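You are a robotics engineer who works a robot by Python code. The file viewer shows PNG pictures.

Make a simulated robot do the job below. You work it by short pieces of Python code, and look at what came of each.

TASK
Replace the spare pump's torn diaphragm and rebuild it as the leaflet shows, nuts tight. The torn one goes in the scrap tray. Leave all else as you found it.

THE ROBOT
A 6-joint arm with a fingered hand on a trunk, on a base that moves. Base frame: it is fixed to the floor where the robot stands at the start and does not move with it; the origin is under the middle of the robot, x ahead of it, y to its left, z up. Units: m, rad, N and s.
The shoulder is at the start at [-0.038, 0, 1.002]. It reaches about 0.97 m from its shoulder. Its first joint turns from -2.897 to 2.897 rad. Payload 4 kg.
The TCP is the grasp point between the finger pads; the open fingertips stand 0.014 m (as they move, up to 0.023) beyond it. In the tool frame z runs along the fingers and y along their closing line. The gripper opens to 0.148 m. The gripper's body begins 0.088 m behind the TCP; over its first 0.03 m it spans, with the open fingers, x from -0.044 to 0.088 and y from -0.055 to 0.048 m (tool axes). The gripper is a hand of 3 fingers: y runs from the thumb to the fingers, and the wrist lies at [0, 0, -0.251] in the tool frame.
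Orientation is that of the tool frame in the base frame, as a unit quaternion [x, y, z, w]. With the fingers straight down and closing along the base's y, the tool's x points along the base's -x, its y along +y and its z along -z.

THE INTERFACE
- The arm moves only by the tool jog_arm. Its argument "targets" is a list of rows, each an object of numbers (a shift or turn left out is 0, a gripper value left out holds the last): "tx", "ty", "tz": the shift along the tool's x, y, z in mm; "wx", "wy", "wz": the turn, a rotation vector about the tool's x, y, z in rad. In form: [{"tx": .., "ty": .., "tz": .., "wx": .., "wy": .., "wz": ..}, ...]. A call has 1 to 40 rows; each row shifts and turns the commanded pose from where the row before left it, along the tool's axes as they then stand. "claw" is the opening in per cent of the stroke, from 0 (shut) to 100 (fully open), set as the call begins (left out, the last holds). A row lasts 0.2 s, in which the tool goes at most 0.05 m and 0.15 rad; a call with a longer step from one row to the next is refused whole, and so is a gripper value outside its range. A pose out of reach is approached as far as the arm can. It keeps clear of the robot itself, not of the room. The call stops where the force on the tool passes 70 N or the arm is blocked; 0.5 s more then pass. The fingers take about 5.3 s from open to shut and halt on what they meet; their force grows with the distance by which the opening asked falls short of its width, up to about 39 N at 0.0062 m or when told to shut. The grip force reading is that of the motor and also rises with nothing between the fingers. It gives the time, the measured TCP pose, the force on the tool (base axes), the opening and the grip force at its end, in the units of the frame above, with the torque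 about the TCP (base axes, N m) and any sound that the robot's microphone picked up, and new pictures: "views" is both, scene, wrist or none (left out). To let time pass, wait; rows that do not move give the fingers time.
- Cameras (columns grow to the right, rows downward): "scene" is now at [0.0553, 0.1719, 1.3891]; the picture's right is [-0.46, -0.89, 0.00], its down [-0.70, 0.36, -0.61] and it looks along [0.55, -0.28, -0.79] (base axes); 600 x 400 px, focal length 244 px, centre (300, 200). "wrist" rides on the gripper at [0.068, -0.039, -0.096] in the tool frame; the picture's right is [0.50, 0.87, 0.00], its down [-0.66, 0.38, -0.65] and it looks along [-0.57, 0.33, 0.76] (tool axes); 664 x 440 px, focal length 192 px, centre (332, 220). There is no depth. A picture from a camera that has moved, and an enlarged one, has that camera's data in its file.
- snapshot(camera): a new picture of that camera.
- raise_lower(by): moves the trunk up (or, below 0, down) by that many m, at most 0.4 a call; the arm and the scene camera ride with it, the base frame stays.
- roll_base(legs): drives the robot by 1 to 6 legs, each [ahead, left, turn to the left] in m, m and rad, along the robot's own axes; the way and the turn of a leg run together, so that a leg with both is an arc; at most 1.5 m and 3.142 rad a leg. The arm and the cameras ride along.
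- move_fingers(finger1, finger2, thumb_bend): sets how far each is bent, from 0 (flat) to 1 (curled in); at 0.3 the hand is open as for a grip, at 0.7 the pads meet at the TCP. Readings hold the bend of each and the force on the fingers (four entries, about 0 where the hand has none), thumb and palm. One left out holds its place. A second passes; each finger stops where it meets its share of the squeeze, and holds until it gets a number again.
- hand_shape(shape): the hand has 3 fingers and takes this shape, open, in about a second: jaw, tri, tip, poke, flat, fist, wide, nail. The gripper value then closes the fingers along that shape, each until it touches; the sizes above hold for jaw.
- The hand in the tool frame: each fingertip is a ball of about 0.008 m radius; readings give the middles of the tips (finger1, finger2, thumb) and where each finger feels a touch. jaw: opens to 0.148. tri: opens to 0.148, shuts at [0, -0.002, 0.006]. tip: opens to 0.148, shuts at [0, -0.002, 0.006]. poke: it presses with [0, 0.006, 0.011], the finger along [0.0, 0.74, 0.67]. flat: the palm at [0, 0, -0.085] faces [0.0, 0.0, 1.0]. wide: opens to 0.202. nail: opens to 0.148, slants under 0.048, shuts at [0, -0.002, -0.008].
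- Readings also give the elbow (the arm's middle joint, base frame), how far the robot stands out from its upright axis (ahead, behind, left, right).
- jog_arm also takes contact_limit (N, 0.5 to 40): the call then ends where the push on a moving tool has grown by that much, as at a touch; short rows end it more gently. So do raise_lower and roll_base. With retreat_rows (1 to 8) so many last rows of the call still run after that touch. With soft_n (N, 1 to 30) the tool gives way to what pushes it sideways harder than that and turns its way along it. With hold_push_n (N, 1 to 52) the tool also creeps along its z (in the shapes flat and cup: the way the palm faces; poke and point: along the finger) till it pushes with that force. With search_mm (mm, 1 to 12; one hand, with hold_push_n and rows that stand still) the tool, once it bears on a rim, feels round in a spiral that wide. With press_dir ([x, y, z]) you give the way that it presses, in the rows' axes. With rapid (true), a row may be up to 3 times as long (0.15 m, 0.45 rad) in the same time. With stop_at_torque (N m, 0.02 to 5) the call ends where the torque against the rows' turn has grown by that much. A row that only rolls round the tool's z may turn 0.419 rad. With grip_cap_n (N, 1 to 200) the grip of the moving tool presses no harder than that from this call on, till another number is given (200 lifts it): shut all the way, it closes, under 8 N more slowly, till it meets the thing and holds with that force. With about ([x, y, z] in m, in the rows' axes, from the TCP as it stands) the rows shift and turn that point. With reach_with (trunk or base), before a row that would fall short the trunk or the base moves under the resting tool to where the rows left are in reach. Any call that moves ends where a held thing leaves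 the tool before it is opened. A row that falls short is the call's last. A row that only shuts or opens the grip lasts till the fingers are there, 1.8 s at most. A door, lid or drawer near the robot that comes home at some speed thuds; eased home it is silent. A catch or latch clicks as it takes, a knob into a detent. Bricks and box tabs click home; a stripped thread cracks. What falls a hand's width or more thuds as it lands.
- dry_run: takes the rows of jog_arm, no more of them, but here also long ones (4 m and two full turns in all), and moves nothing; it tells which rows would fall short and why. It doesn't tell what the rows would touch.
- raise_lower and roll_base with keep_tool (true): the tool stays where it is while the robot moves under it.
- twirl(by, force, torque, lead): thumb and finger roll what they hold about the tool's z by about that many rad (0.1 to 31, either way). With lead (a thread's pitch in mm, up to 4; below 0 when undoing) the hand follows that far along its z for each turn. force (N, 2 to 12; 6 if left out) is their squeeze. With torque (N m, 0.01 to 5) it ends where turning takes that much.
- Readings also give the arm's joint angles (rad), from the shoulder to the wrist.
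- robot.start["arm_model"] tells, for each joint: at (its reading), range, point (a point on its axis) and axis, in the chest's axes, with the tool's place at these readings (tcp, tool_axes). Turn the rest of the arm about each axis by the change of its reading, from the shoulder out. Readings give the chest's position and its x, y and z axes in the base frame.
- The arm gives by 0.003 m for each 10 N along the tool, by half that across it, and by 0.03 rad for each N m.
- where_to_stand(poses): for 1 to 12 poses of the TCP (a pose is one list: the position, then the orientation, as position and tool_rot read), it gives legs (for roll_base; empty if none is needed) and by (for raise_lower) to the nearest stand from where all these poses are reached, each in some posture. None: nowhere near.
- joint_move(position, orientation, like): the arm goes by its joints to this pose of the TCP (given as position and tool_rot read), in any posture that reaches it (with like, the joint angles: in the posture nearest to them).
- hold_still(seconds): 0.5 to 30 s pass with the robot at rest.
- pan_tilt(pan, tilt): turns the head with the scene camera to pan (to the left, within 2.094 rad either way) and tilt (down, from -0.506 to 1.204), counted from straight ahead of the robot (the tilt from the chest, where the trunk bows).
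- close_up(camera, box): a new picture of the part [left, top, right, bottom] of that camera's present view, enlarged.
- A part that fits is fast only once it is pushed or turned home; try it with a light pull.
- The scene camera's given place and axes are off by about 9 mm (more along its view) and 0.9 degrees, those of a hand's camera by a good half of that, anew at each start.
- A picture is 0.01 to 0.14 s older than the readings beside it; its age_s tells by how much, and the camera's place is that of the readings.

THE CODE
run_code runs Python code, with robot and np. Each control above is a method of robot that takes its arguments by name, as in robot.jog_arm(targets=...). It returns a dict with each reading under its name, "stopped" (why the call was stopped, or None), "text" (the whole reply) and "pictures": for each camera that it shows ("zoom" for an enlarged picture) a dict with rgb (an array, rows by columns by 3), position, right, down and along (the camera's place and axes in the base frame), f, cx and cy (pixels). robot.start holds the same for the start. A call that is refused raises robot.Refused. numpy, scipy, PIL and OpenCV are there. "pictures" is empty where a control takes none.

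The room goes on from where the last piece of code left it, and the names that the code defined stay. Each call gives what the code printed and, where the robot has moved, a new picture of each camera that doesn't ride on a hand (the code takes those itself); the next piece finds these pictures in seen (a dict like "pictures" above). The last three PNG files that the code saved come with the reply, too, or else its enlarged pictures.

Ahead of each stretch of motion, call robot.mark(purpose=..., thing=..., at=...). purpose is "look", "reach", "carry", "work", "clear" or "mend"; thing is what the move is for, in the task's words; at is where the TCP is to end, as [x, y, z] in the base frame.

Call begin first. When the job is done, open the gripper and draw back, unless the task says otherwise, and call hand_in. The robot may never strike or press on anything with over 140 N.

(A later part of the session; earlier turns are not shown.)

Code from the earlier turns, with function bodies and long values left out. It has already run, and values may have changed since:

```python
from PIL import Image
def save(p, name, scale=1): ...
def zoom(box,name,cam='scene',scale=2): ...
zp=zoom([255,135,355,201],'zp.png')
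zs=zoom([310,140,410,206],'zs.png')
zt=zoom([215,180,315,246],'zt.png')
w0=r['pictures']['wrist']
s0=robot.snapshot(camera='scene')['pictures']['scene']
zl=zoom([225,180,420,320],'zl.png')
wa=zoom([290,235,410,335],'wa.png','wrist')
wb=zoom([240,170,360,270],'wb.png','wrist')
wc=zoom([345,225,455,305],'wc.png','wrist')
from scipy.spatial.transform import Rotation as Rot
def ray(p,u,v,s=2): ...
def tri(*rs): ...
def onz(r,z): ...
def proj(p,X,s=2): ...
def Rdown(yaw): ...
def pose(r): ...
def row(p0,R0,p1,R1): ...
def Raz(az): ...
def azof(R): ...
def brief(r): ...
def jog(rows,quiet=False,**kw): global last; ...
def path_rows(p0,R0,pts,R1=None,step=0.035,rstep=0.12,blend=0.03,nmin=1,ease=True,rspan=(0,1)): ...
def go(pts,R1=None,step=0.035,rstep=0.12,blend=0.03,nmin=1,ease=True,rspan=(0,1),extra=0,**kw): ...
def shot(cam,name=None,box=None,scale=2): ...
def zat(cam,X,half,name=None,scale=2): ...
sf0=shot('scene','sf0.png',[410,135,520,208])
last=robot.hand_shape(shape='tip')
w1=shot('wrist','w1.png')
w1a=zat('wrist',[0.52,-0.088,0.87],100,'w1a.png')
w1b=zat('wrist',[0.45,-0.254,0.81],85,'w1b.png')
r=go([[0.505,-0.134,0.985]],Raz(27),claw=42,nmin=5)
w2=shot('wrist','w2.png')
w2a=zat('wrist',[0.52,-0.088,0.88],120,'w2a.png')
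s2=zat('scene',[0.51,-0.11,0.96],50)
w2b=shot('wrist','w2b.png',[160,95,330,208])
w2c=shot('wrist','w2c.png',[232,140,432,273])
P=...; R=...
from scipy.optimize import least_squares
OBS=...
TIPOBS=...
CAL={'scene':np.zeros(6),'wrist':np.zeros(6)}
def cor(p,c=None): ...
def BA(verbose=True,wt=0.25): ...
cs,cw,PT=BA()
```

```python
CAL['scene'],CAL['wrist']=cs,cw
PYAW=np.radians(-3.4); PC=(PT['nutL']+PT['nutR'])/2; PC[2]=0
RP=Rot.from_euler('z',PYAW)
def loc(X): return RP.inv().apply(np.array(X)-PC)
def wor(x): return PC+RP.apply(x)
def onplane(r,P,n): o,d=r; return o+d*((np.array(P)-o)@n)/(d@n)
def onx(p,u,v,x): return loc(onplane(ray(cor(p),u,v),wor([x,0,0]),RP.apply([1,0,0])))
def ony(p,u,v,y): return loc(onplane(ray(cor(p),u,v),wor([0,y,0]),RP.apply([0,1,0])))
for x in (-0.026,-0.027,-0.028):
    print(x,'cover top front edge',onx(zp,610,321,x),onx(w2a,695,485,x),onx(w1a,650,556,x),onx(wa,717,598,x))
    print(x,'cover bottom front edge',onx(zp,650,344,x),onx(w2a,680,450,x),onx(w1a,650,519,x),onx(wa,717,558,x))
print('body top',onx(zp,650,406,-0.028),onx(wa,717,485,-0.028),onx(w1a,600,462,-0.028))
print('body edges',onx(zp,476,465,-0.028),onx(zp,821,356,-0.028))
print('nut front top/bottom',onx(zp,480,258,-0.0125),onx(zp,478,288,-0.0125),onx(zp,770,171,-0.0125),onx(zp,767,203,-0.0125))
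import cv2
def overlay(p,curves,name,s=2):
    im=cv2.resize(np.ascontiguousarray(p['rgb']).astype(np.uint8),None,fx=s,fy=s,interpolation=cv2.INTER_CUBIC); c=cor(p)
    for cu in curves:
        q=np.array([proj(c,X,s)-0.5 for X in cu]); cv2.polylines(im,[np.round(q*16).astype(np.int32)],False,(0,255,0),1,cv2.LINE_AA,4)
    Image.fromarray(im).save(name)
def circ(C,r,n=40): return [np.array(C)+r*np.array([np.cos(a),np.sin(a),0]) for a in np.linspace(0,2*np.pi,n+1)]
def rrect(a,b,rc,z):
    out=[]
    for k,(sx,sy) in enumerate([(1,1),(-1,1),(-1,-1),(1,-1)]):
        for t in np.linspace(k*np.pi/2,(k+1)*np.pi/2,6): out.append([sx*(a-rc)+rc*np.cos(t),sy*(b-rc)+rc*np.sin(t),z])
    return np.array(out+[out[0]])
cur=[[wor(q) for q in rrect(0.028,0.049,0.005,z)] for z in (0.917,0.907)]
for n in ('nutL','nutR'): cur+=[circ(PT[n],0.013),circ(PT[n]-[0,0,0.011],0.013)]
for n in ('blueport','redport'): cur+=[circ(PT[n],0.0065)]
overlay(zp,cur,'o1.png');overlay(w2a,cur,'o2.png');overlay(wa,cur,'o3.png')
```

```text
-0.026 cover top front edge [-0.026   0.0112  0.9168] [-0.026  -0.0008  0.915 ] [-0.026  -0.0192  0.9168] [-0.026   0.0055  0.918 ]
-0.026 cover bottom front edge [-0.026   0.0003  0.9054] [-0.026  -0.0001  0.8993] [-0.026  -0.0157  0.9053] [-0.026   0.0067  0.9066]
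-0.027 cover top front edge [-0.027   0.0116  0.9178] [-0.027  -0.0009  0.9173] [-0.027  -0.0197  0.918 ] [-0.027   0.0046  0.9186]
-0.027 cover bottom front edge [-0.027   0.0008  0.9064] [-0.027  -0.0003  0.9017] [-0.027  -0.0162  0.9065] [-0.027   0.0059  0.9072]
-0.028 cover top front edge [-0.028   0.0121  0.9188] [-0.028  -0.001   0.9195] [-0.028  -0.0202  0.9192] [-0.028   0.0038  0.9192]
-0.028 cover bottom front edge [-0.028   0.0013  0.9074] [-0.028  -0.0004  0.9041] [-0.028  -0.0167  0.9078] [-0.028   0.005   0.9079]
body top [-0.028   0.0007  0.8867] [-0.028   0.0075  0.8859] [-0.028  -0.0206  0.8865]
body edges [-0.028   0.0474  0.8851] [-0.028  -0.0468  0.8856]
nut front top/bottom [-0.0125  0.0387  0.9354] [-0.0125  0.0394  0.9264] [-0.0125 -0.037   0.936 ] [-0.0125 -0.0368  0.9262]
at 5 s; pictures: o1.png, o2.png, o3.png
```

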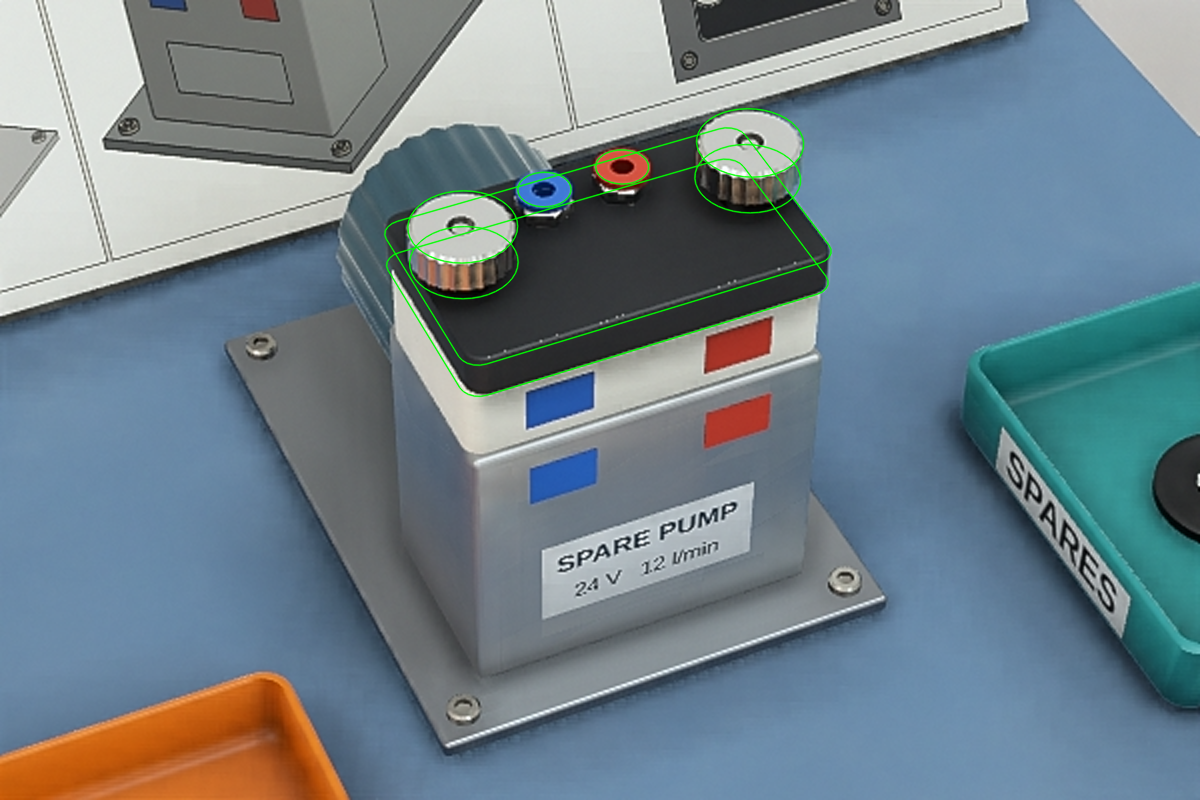

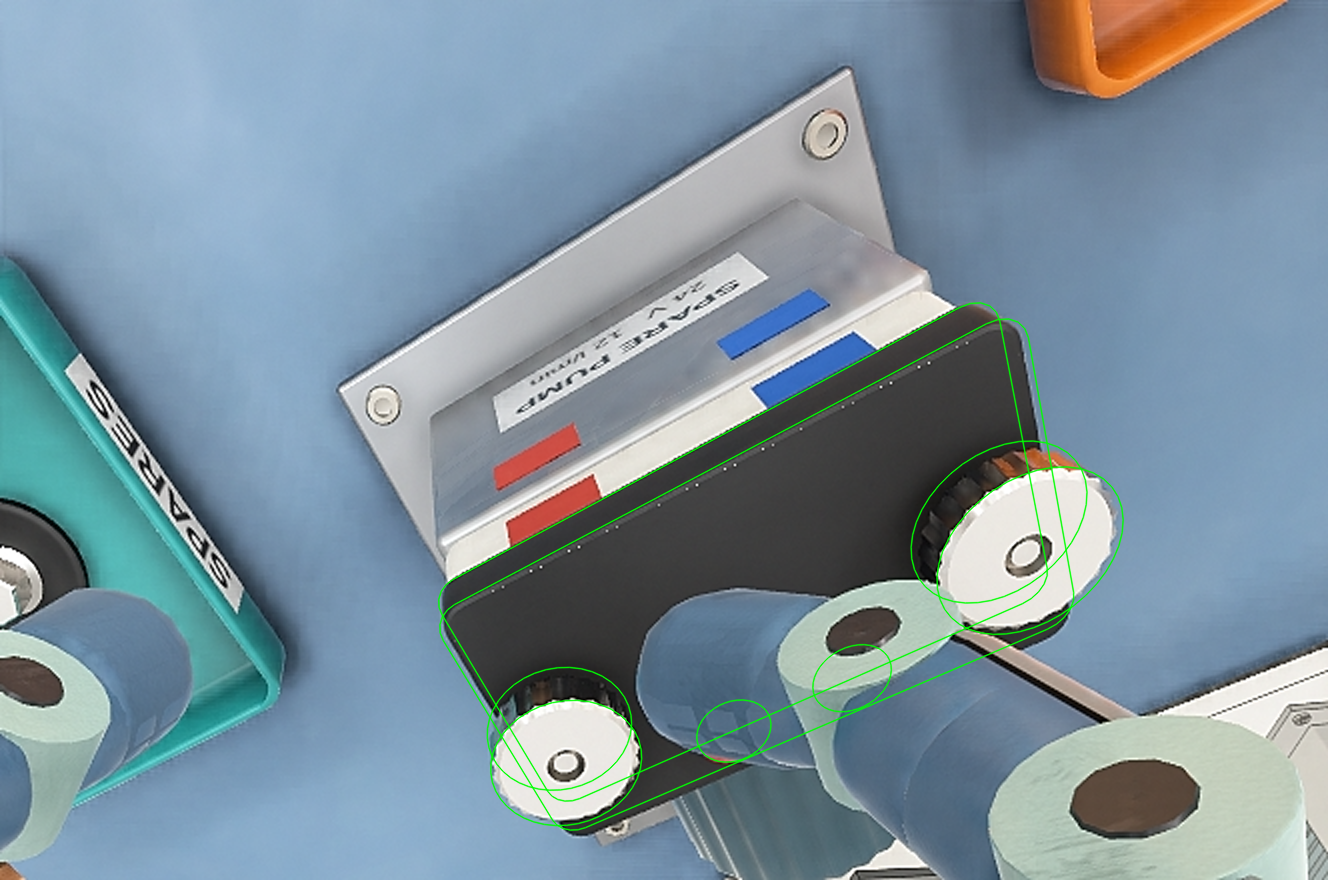

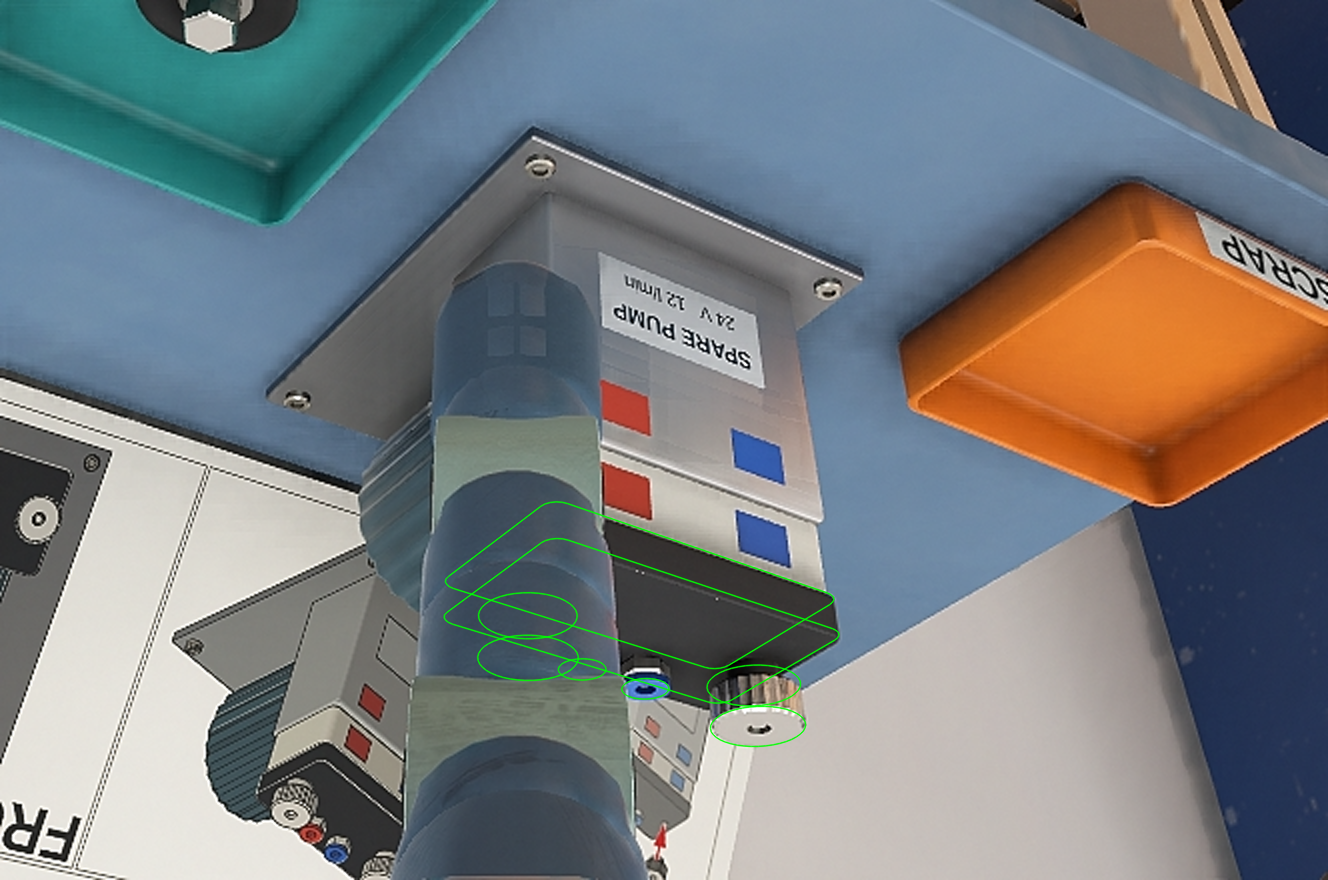

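```python
TH=np.radians(40.88); MNT=np.array([0.0679,-0.0392,-0.0965])
_r=np.array([0.5,np.sqrt(3)/2,0]); _a=np.array([-np.sqrt(3)/2*np.sin(TH),0.5*np.sin(TH),np.cos(TH)]); MM=np.array([_r,np.cross(_a,_r),_a]).T
def tcp_of(p):
    R=Rot.from_matrix(np.array([p['right'],p['down'],p['along']]).T@MM.T); return np.array(p['position'])-R.apply(MNT),R
SAMP=[]
def true_pose():
    p=shot('wrist'); P,R=tcp_of(p); P2,R2=pose(last)
    if not SAMP or SAMP[-1][0]!=last['t']: SAMP.append((last['t'],R.inv().apply(P2-P),(R.inv()*R2).as_rotvec(),P2-P))
    return P,R
def tp(lbl=''):
    P,R=true_pose(); print(lbl,'TRUE',P,'az %.2f'%azof(R),'tilt',R.apply([0,0,1])[:2]); return P,R
for p in (w0,w1,w2): P,R=tcp_of(p); print(P,azof(R),R.apply([0,0,1]),'read',p['tcp'][0])
def go(pts,R1=None,step=0.035,rstep=0.12,blend=0.03,nmin=1,ease=True,rspan=(0,1),extra=0,**kw):
    p0,R0=true_pose()
    return jog(path_rows(p0,R0,pts,R1,step,rstep,blend,nmin,ease,rspan)+[{}]*extra,**kw)
NR=PT['nutR'].copy(); NL=PT['nutL'].copy()
robot.mark(purpose='reach',thing='right nut',at=[float(NR[0]),float(NR[1]),0.937])
r=go([[NR[0],NR[1],0.962],[NR[0],NR[1],0.9372]],Raz(25),step=0.012,blend=0.015,claw=24,contact_limit=6)
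tp(); print(r['fingertips'])
w3=shot('wrist','w3.png',[262,150,402,243]); s3=zat('scene',NR,50,'s3.png')
```

```text
[ 0.2298 -0.3079  1.0302] 90.10506891250257 [-0.    -0.001 -1.   ] read [ 0.2315 -0.308   1.0287]
[ 0.42   -0.1916  1.0128] 48.24080805336703 [-0.0056  0.0019 -1.    ] read [ 0.419  -0.1899  1.0117]
[ 0.5045 -0.1353  0.9868] 27.01159618635477 [ 0.0003  0.0028 -1.    ] read [ 0.505  -0.1347  0.9861]
t 7.8 p [ 0.5408 -0.1223  0.9375] az 25.1 zax [0.0072 0.0002] F [-0.6, 0.2, 1.3] M [0.02, -0.03, 0.02] w 0.0355 gf 0.0 ff [0.9, 0.0, 0.1, 0.1, 0.1, 0.1] stop None 
 TRUE [ 0.54   -0.1233  0.9383] az 25.16 tilt [0.0068 0.0006]
[[0.0218, 0.0114, 0.0061], [-0.0223, 0.0126, 0.0055], [-0.0003, -0.0262, 0.0056]]
at 8 s; pictures: scene, w3.png, s3.png
```

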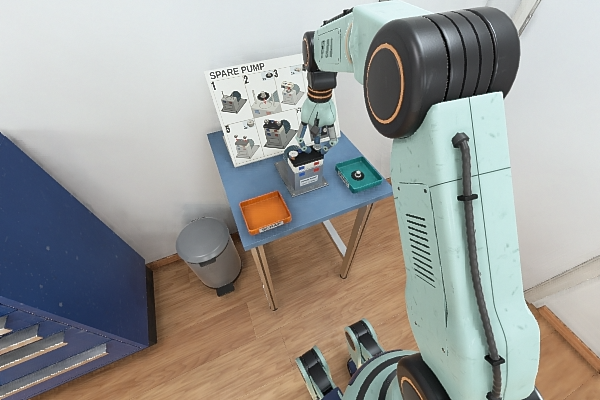

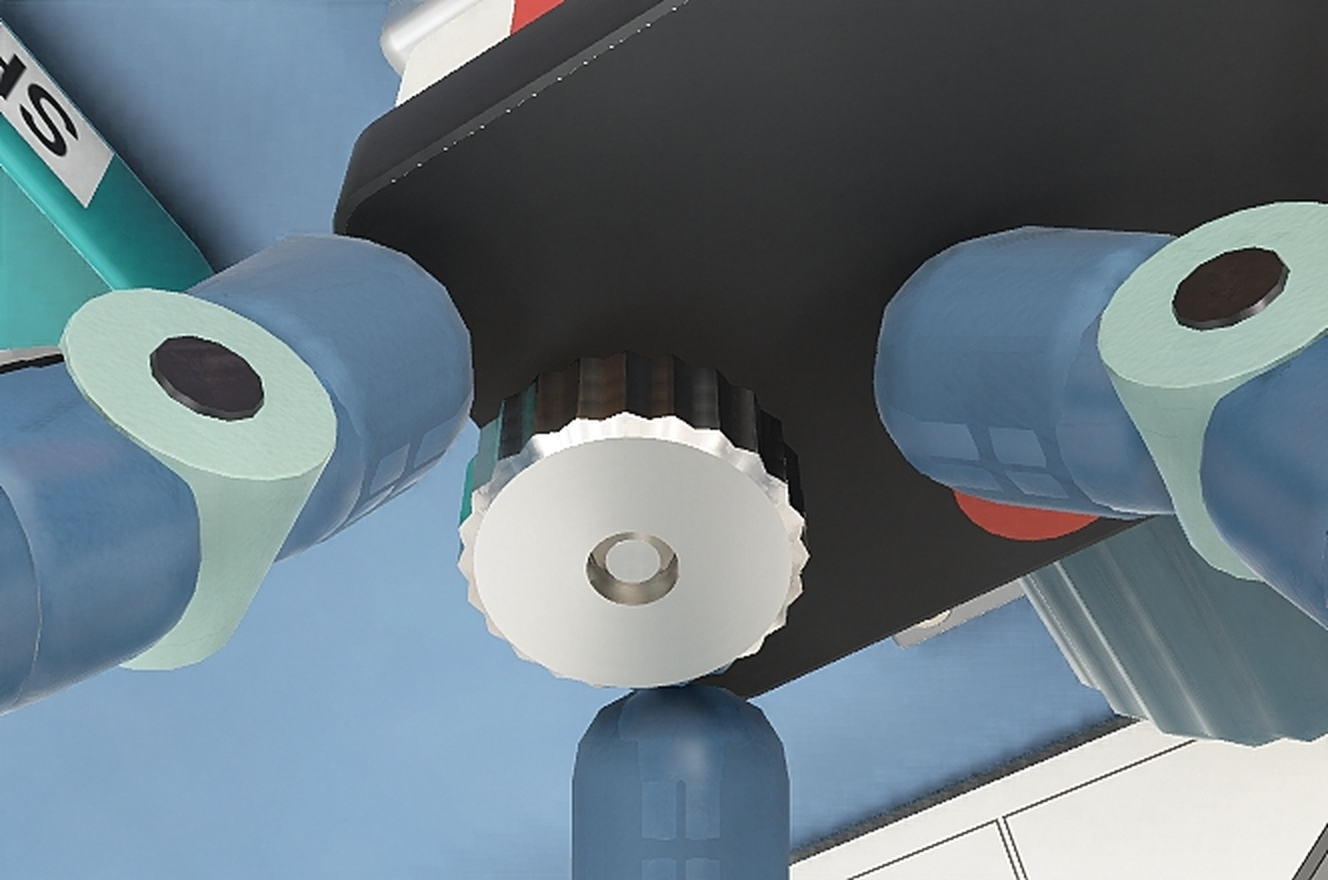

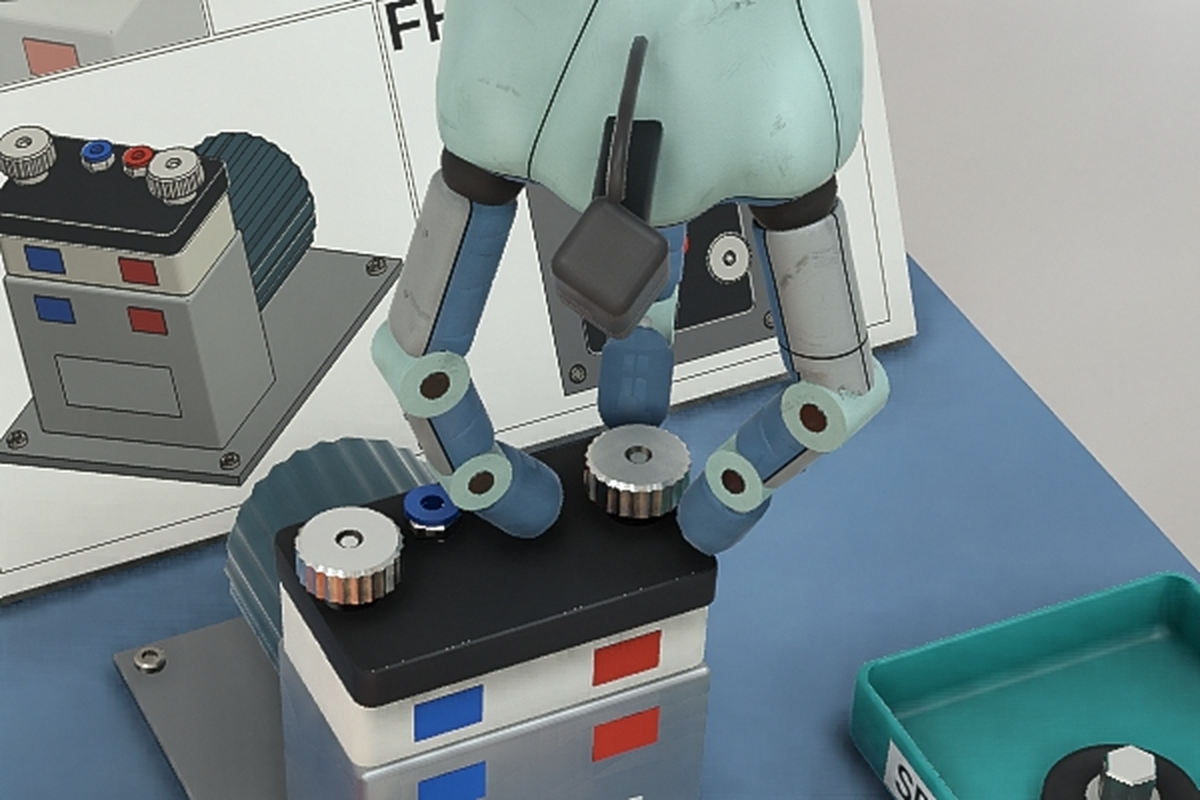

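```python
print(last['text'])
print(proj(cor(w3),NR),proj(cor(s3),NR),proj(cor(s3),NL))
P,R=tcp_of(w3); print([P+R.apply(t) for t in last['fingertips']]); print([proj(cor(w3),P+R.apply(t)) for t in last['fingertips']],[proj(cor(s3),P+R.apply(t)) for t in last['fingertips']])
def ball(p,C,r=0.008):
    c=cor(p); d=C-c['position']; d/=np.linalg.norm(d); a=np.cross(d,[0,0,1]); a/=np.linalg.norm(a); b=np.cross(d,a)
    return [C+r*(a*np.cos(t)+b*np.sin(t)) for t in np.linspace(0,2*np.pi,41)]
overlay(w3,[ball(w3,P+R.apply(t)) for t in last['fingertips']]+[circ(NR,0.0125),circ(PT['redport'],0.0065)],'o1.png')
overlay(s3,[ball(s3,P+R.apply(t)) for t in last['fingertips']]+[circ(NR,0.0125),circ(PT['redport'],0.0065)],'o2.png')
```

```text
t: 7.8
position: [0.5408, -0.1223, 0.9375]
tool_rot: [0.537, 0.844, 0.002, 0.003]
force: [-0.6, 0.2, 1.3]
moment: [0.02, -0.03, 0.02]
grip_width: 0.0355
grip_force: 0.0
shape: tip
bend: [0.61, 0.6, 0.6]
finger forces: [0.9, 0.0, 0.1, 0.1, 0.1, 0.1]
fingertips: [[0.0218, 0.0114, 0.0061], [-0.0223, 0.0126, 0.0055], [-0.0003, -0.0262, 0.0056]]
touch: [[0.0195, 0.0172, 0.0108], -, -]
joint angles: [0.227, 0.449, 0.0, 1.309, 0.051, 1.187, -0.681]
elbow: [0.2152, -0.0442, 1.2792]
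joints allow a turn about the tool's z of: [3.665, -2.269]
trunk travel left (down, up): [-0.151, 0.166]
robot x, y, heading: [0.0016, 0.0011, 0.0]
stands out: [0.6, 0.316, 0.356, 0.26]
chest position: [-0.0675, -0.0003, 1.0083]
chest axes: [[0.9807, 0.0, -0.1956], [0.0, 1.0, 0.0], [0.1956, 0.0, 0.9807]]
head pan, tilt: [-0.478, 0.909]
[635.8083 563.3877] [638.2177 455.9215] [350.9656 539.9031]
[array([ 0.5411, -0.0988,  0.9322]), array([ 0.5609, -0.1382,  0.9329]), array([ 0.5164, -0.1347,  0.9325])]
[array([960.1133, 379.8782]), array([660.2348, 786.5441]), array([328.3854, 389.9255])] [array([539.373 , 493.4924]), array([640.602 , 398.3832]), array([720.0146, 506.872 ])]
at 8 s; pictures: o1.png, o2.png
```

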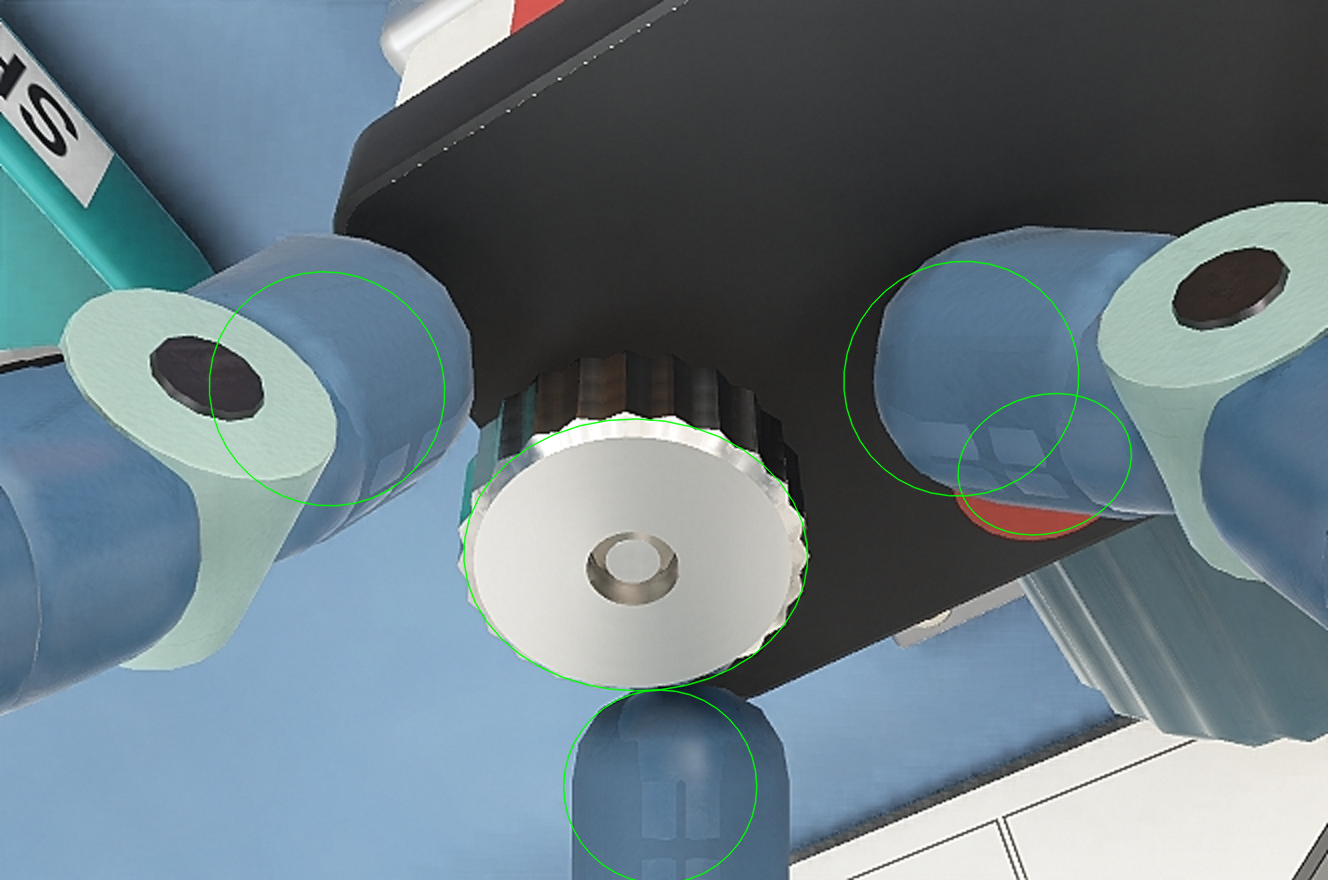

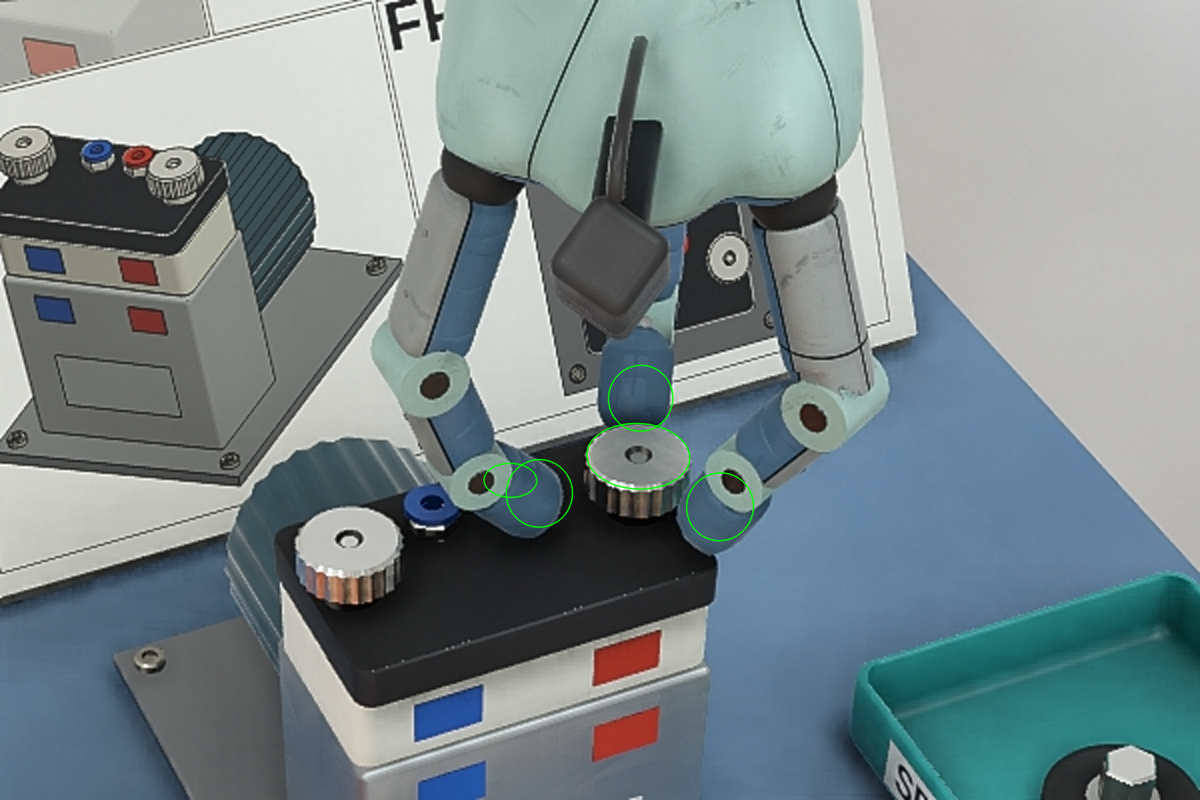

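```python
MNT=np.array([0.0675,-0.0399,-0.0975])
def shiftrow(dw,R=None,**k):
    if R is None: R=pose(last)[1]
    t=R.inv().apply(np.array(dw,float)); return dict(tx=float(t[0]),ty=float(t[1]),tz=float(t[2]),**k)
def tipcircle(r):
    T=np.array(r['fingertips'])[:,:2]; A=2*(T[1:]-T[0]); b=(T[1:]**2).sum(1)-(T[0]**2).sum(); c=np.linalg.solve(A,b); return c*1000,np.linalg.norm(T[0]-c)*1000
a=np.radians(55)
r=jog([shiftrow([-2.8*np.cos(a),-2.8*np.sin(a),0]),{},{},{}],claw=13)
tp(); print(r['text']); print(tipcircle(r))
w4=shot('wrist','w4.png',[262,150,402,243]); s4=zat('scene',NR,50,'s4.png')
```

```text
t 9.8 p [ 0.5392 -0.1232  0.9365] az 25.2 zax [0.0055 0.0012] F [-3.1, 2.8, -1.4] M [0.01, -0.02, 0.02] w 0.0249 gf 37.4 ff [22.1, 25.4, 0.0, 0.0, 25.9, 0.0] stop None 
 TRUE [ 0.5392 -0.1235  0.9342] az 25.11 tilt [0.0058 0.0007]
t: 9.8
position: [0.5392, -0.1232, 0.9365]
tool_rot: [0.536, 0.844, 0.002, 0.002]
force: [-3.1, 2.8, -1.4]
mean force: [-0.89, 0.73, -0.33]
moment: [0.01, -0.02, 0.02]
grip_width: 0.0249
grip_force: 37.4
shape: tip
bend: [0.67, 0.65, 0.64]
finger forces: [22.1, 25.4, 0.0, 0.0, 25.9, 0.0]
fingertips: [[0.0147, 0.0059, 0.0021], [-0.0155, 0.0097, 0.0046], [-0.0007, -0.0167, 0.0042]]
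touch: [[0.0095, 0.005, 0.0031], [-0.0116, 0.007, 0.0052], [-0.0014, -0.0128, 0.0048]]
joint angles: [0.23, 0.445, 0.0, 1.316, 0.051, 1.183, -0.682]
elbow: [0.2109, -0.045, 1.2823]
joints allow a turn about the tool's z of: [3.665, -2.269]
trunk travel left (down, up): [-0.151, 0.166]
robot x, y, heading: [0.0016, 0.0011, 0.0]
stands out: [0.594, 0.316, 0.356, 0.26]
chest position: [-0.0675, -0.0002, 1.0083]
chest axes: [[0.9807, 0.0, -0.1957], [0.0, 1.0, -0.0001], [0.1957, 0.0001, 0.9807]]
head pan, tilt: [-0.478, 0.909]
(array([-1.3454,  0.2867]), np.float64(16.998934004303653))
at 10 s; pictures: scene, w4.png, s4.png
```

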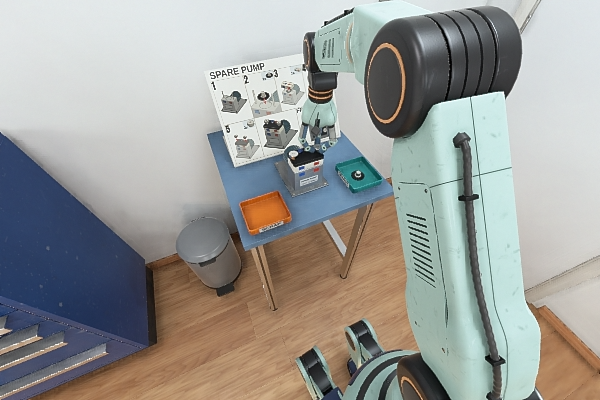

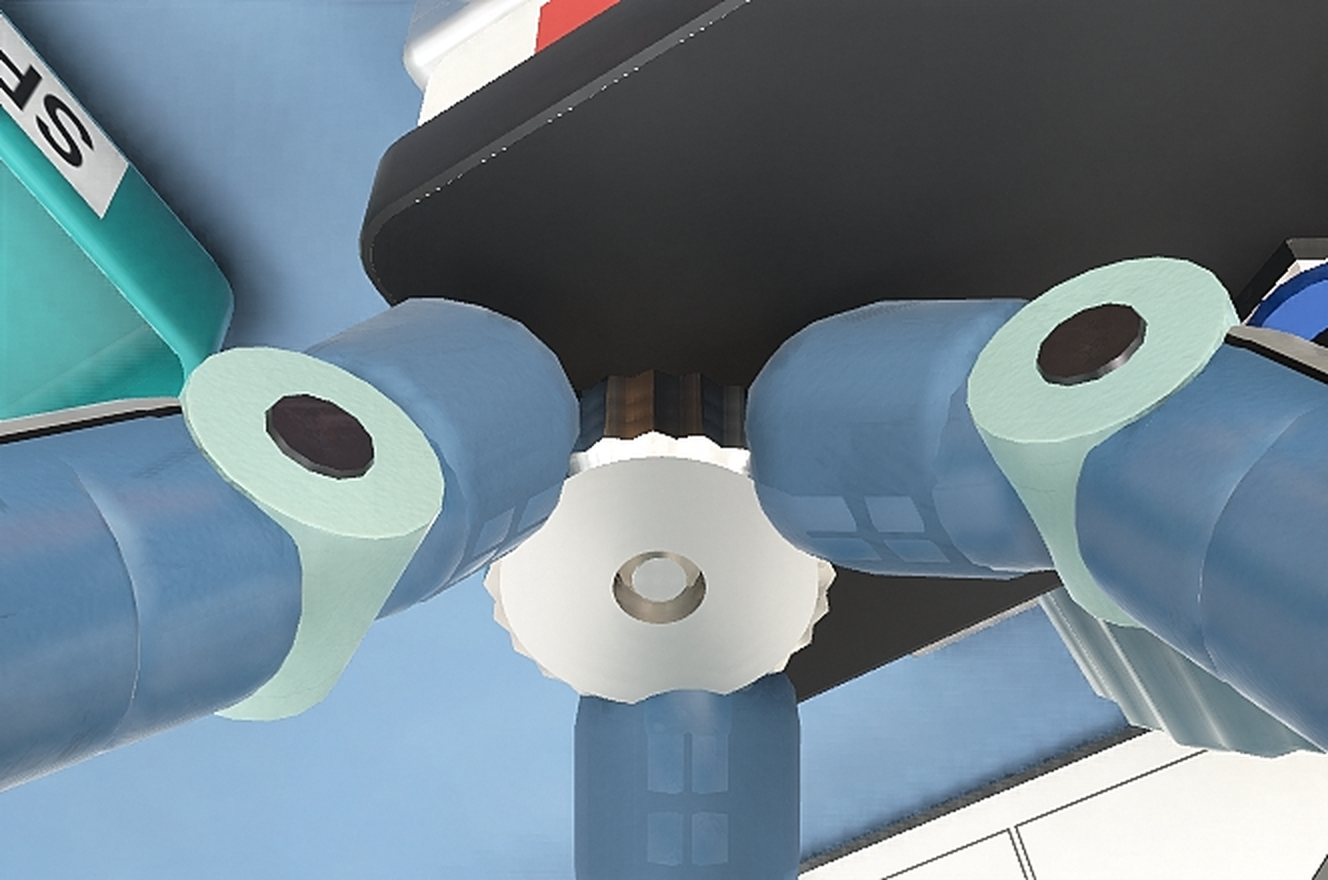

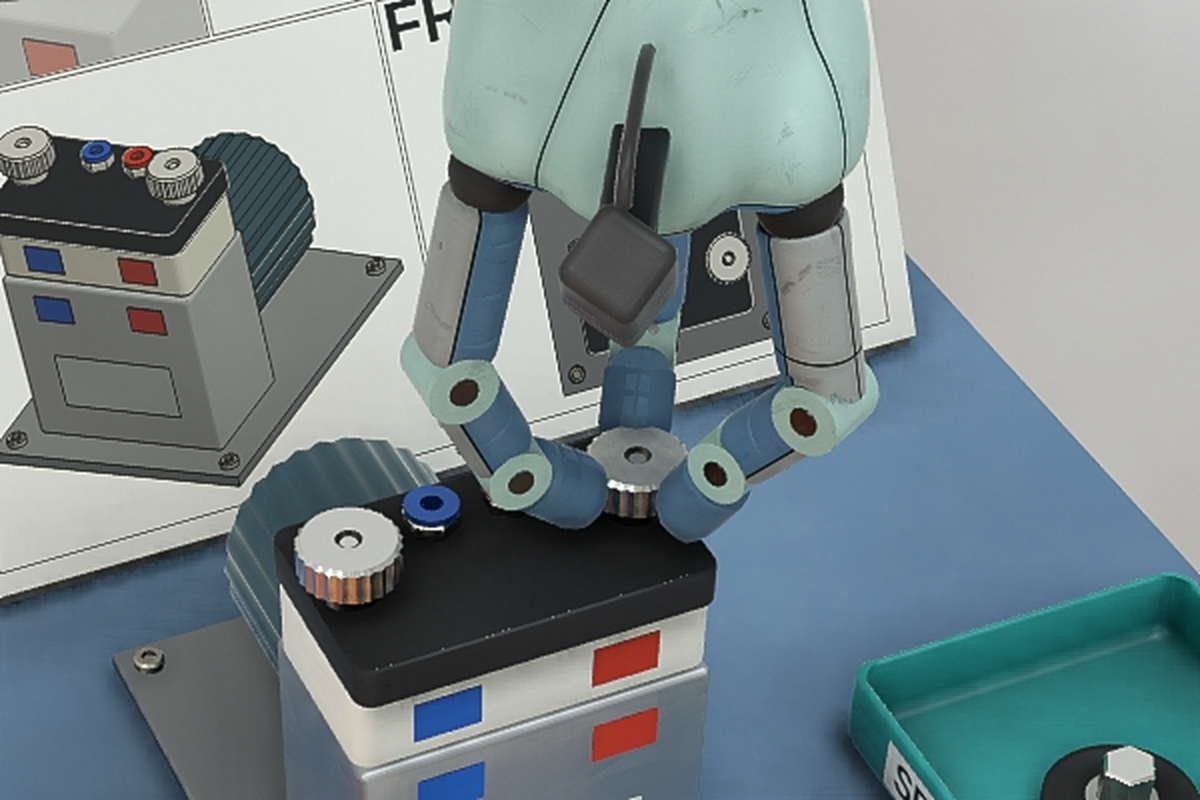

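```python
robot.mark(purpose='work',thing='right nut',at=[float(NR[0]),float(NR[1]),0.945])
rows=[shiftrow([0,-0.9,0],wz=-0.06),dict(wz=-0.12),dict(wz=-0.2),dict(wz=-0.25),dict(wz=-0.25),dict(wz=-0.17)]
r=jog(rows,stop_at_torque=1.5)
tp(); print(r['text']); print(tipcircle(r))
w5=shot('wrist','w5.png',[262,150,402,243]); s5=zat('scene',NR,50,'s5.png')
```

```text
t 11.4 p [ 0.5374 -0.1249  0.936 ] az 85.0 zax [0.0041 0.0018] F [-7.2, -0.3, 0.8] M [0.0, 0.01, -0.05] w 0.0253 gf 36.8 ff [28.8, 34.6, 0.1, 0.0, 35.0, 0.0] stop None 
 TRUE [ 0.5352 -0.1253  0.9353] az 84.86 tilt [0.0025 0.0015]
t: 11.4
position: [0.5374, -0.1249, 0.936]
tool_rot: [0.044, 0.999, 0.001, 0.002]
force: [-7.2, -0.3, 0.8]
moment: [0.0, 0.01, -0.05]
grip_width: 0.0253
grip_force: 36.8
shape: tip
bend: [0.68, 0.65, 0.64]
finger forces: [28.8, 34.6, 0.1, 0.0, 35.0, 0.0]
fingertips: [[0.0137, 0.0066, 0.0028], [-0.0161, 0.0089, 0.004], [-0.0007, -0.0167, 0.0042]]
touch: [[0.0082, 0.006, 0.0034], [-0.0132, 0.007, 0.0042], [-0.001, -0.013, 0.0039]]
joint angles: [0.232, 0.443, 0.0, 1.321, 0.051, 1.182, -1.728]
elbow: [0.2122, -0.0421, 1.2766]
joints allow a turn about the tool's z of: [4.712, -1.222]
trunk travel left (down, up): [-0.151, 0.166]
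robot x, y, heading: [0.0016, 0.0011, 0.0]
stands out: [0.596, 0.316, 0.356, 0.26]
chest position: [-0.0673, 0.0001, 1.008]
chest axes: [[0.9808, -0.0001, -0.1951], [0.0002, 1.0, 0.0001], [0.1951, -0.0001, 0.9808]]
head pan, tilt: [-0.478, 0.909]
(array([-1.7924,  0.0749]), np.float64(16.81043012952926))
at 11 s; pictures: scene, w5.png, s5.png
```

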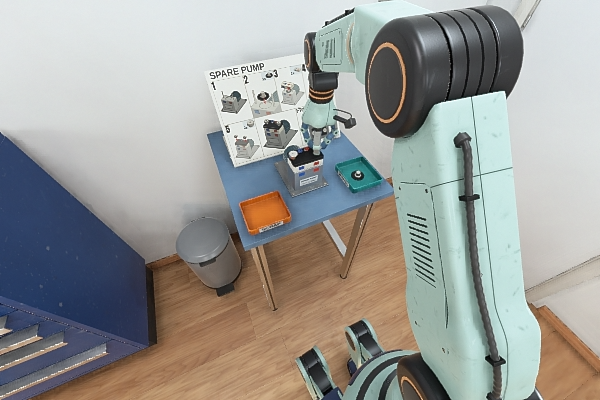

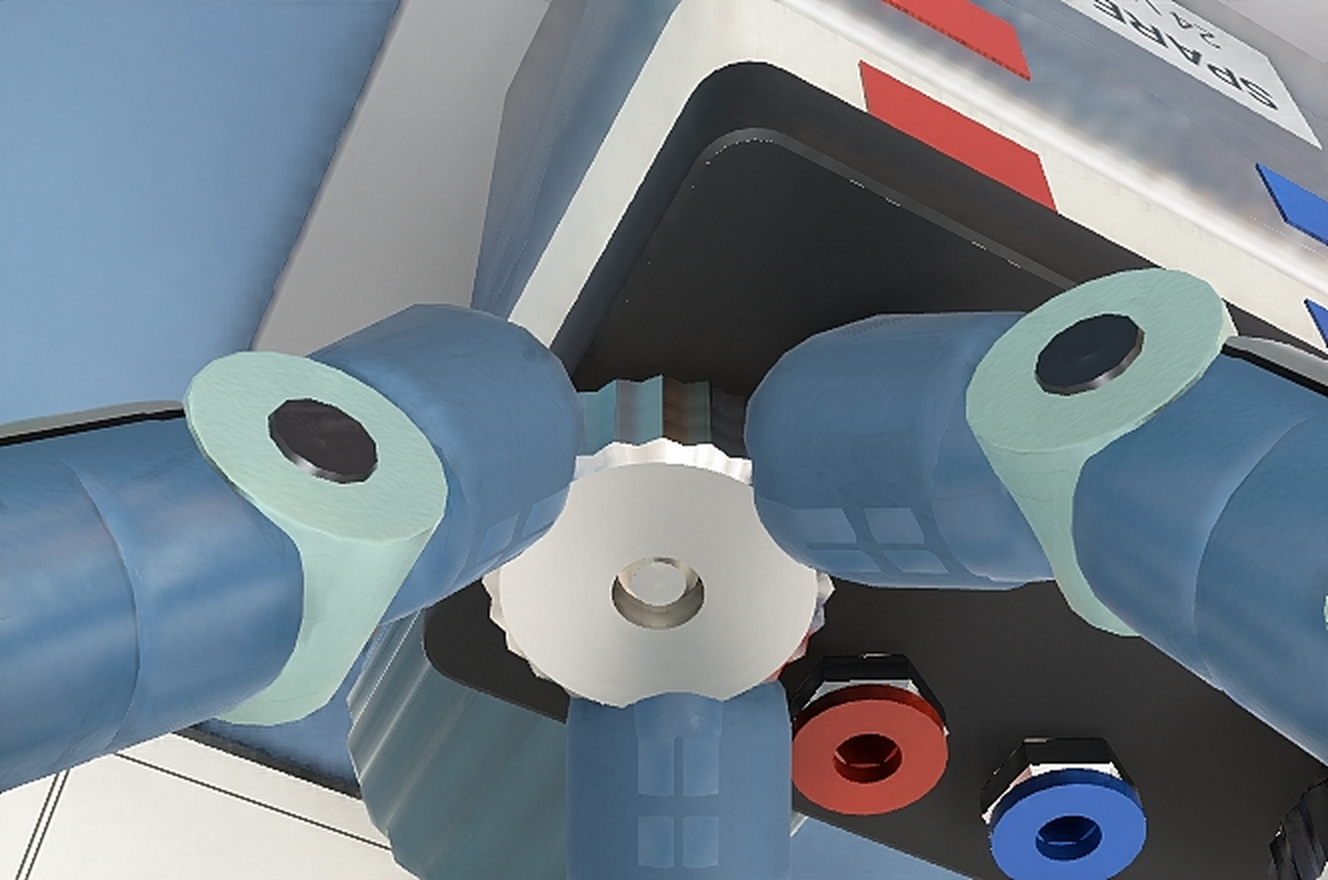

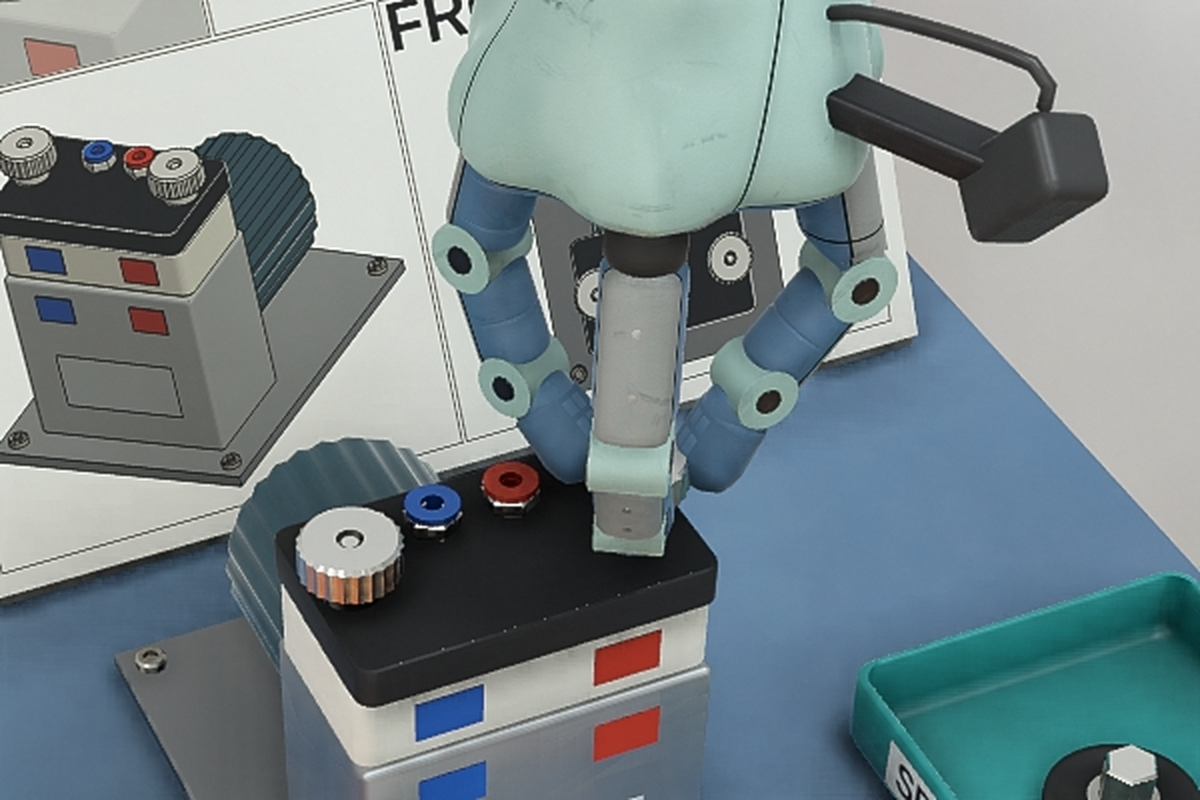

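```python
def spin(total,dz=0.0,mx=0.40,ramp=(0.15,0.3)):
    s=np.sign(total); a=abs(total); rr=[x for x in ramp]
    if a<2*sum(rr)+0.1:
        n=int(np.ceil(a/0.2)); L=[a/n]*n
    else:
        n=int(np.ceil((a-2*sum(rr))/mx)); L=rr+[(a-2*sum(rr))/n]*n+rr[::-1]
    return [dict(wz=float(s*x),**({'tz':float(dz*x/a)} if dz else {})) for x in L]
NB=[307,178,357,211]
n5=shot('wrist','n5.png',[277,172,387,245])
try: print(robot.dry_run(targets=spin(4.6))['text'])
except Exception as e: print(e)
r=jog([{},shiftrow([0.4,0,2]),dict(tz=-2)]+spin(4.6)+[dict(tz=2)],claw=22)
tp(); print(r['text'])
n6=shot('wrist','n6.png',[277,172,387,245]); w6=shot('wrist','w6.png',[182,80,482,279])
```

```text
every row is in reach
fingertips at the last pose, as now bent (base frame): [[0.533, -0.139, 0.933], [0.53, -0.11, 0.932], [0.556, -0.125, 0.932]]
t 16.6 p [ 0.5397 -0.1255  0.941 ] az -178.4 zax [ 0.0085 -0.0027] F [-1.1, -2.1, 2.3] M [-0.02, 0.0, 0.03] w 0.0311 gf 0.1 ff [2.6, 0.1, 0.0, 0.0, 0.0, 0.0] stop None 
 TRUE [ 0.539  -0.1276  0.9406] az -178.38 tilt [ 0.0079 -0.0031]
t: 16.6
position: [0.5397, -0.1255, 0.941]
tool_rot: [0.717, -0.697, 0.004, -0.002]
force: [-1.1, -2.1, 2.3]
moment: [-0.02, 0.0, 0.03]
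grip_width: 0.0311
grip_force: 0.1
shape: tip
bend: [0.66, 0.63, 0.62]
finger forces: [2.6, 0.1, 0.0, 0.0, 0.0, 0.0]
fingertips: [[0.0161, 0.0095, 0.0033], [-0.0206, 0.0098, 0.005], [0.0002, -0.0202, 0.0042]]
touch: [[0.0107, 0.0071, 0.0056], -, -]
joint angles: [0.232, 0.447, 0.0, 1.299, 0.047, 1.197, 2.868]
elbow: [0.2111, -0.0467, 1.2814]
joints allow a turn about the tool's z of: [0.0, -5.76]
trunk travel left (down, up): [-0.151, 0.166]
robot x, y, heading: [0.0016, 0.0011, 0.0]
stands out: [0.605, 0.316, 0.356, 0.26]
chest position: [-0.0668, -0.0, 1.008]
chest axes: [[0.9807, 0.0, -0.1955], [0.0001, 1.0, 0.0002], [0.1955, -0.0002, 0.9807]]
head pan, tilt: [-0.478, 0.909]
at 17 s; pictures: scene, n5.png, n6.png, w6.png
```

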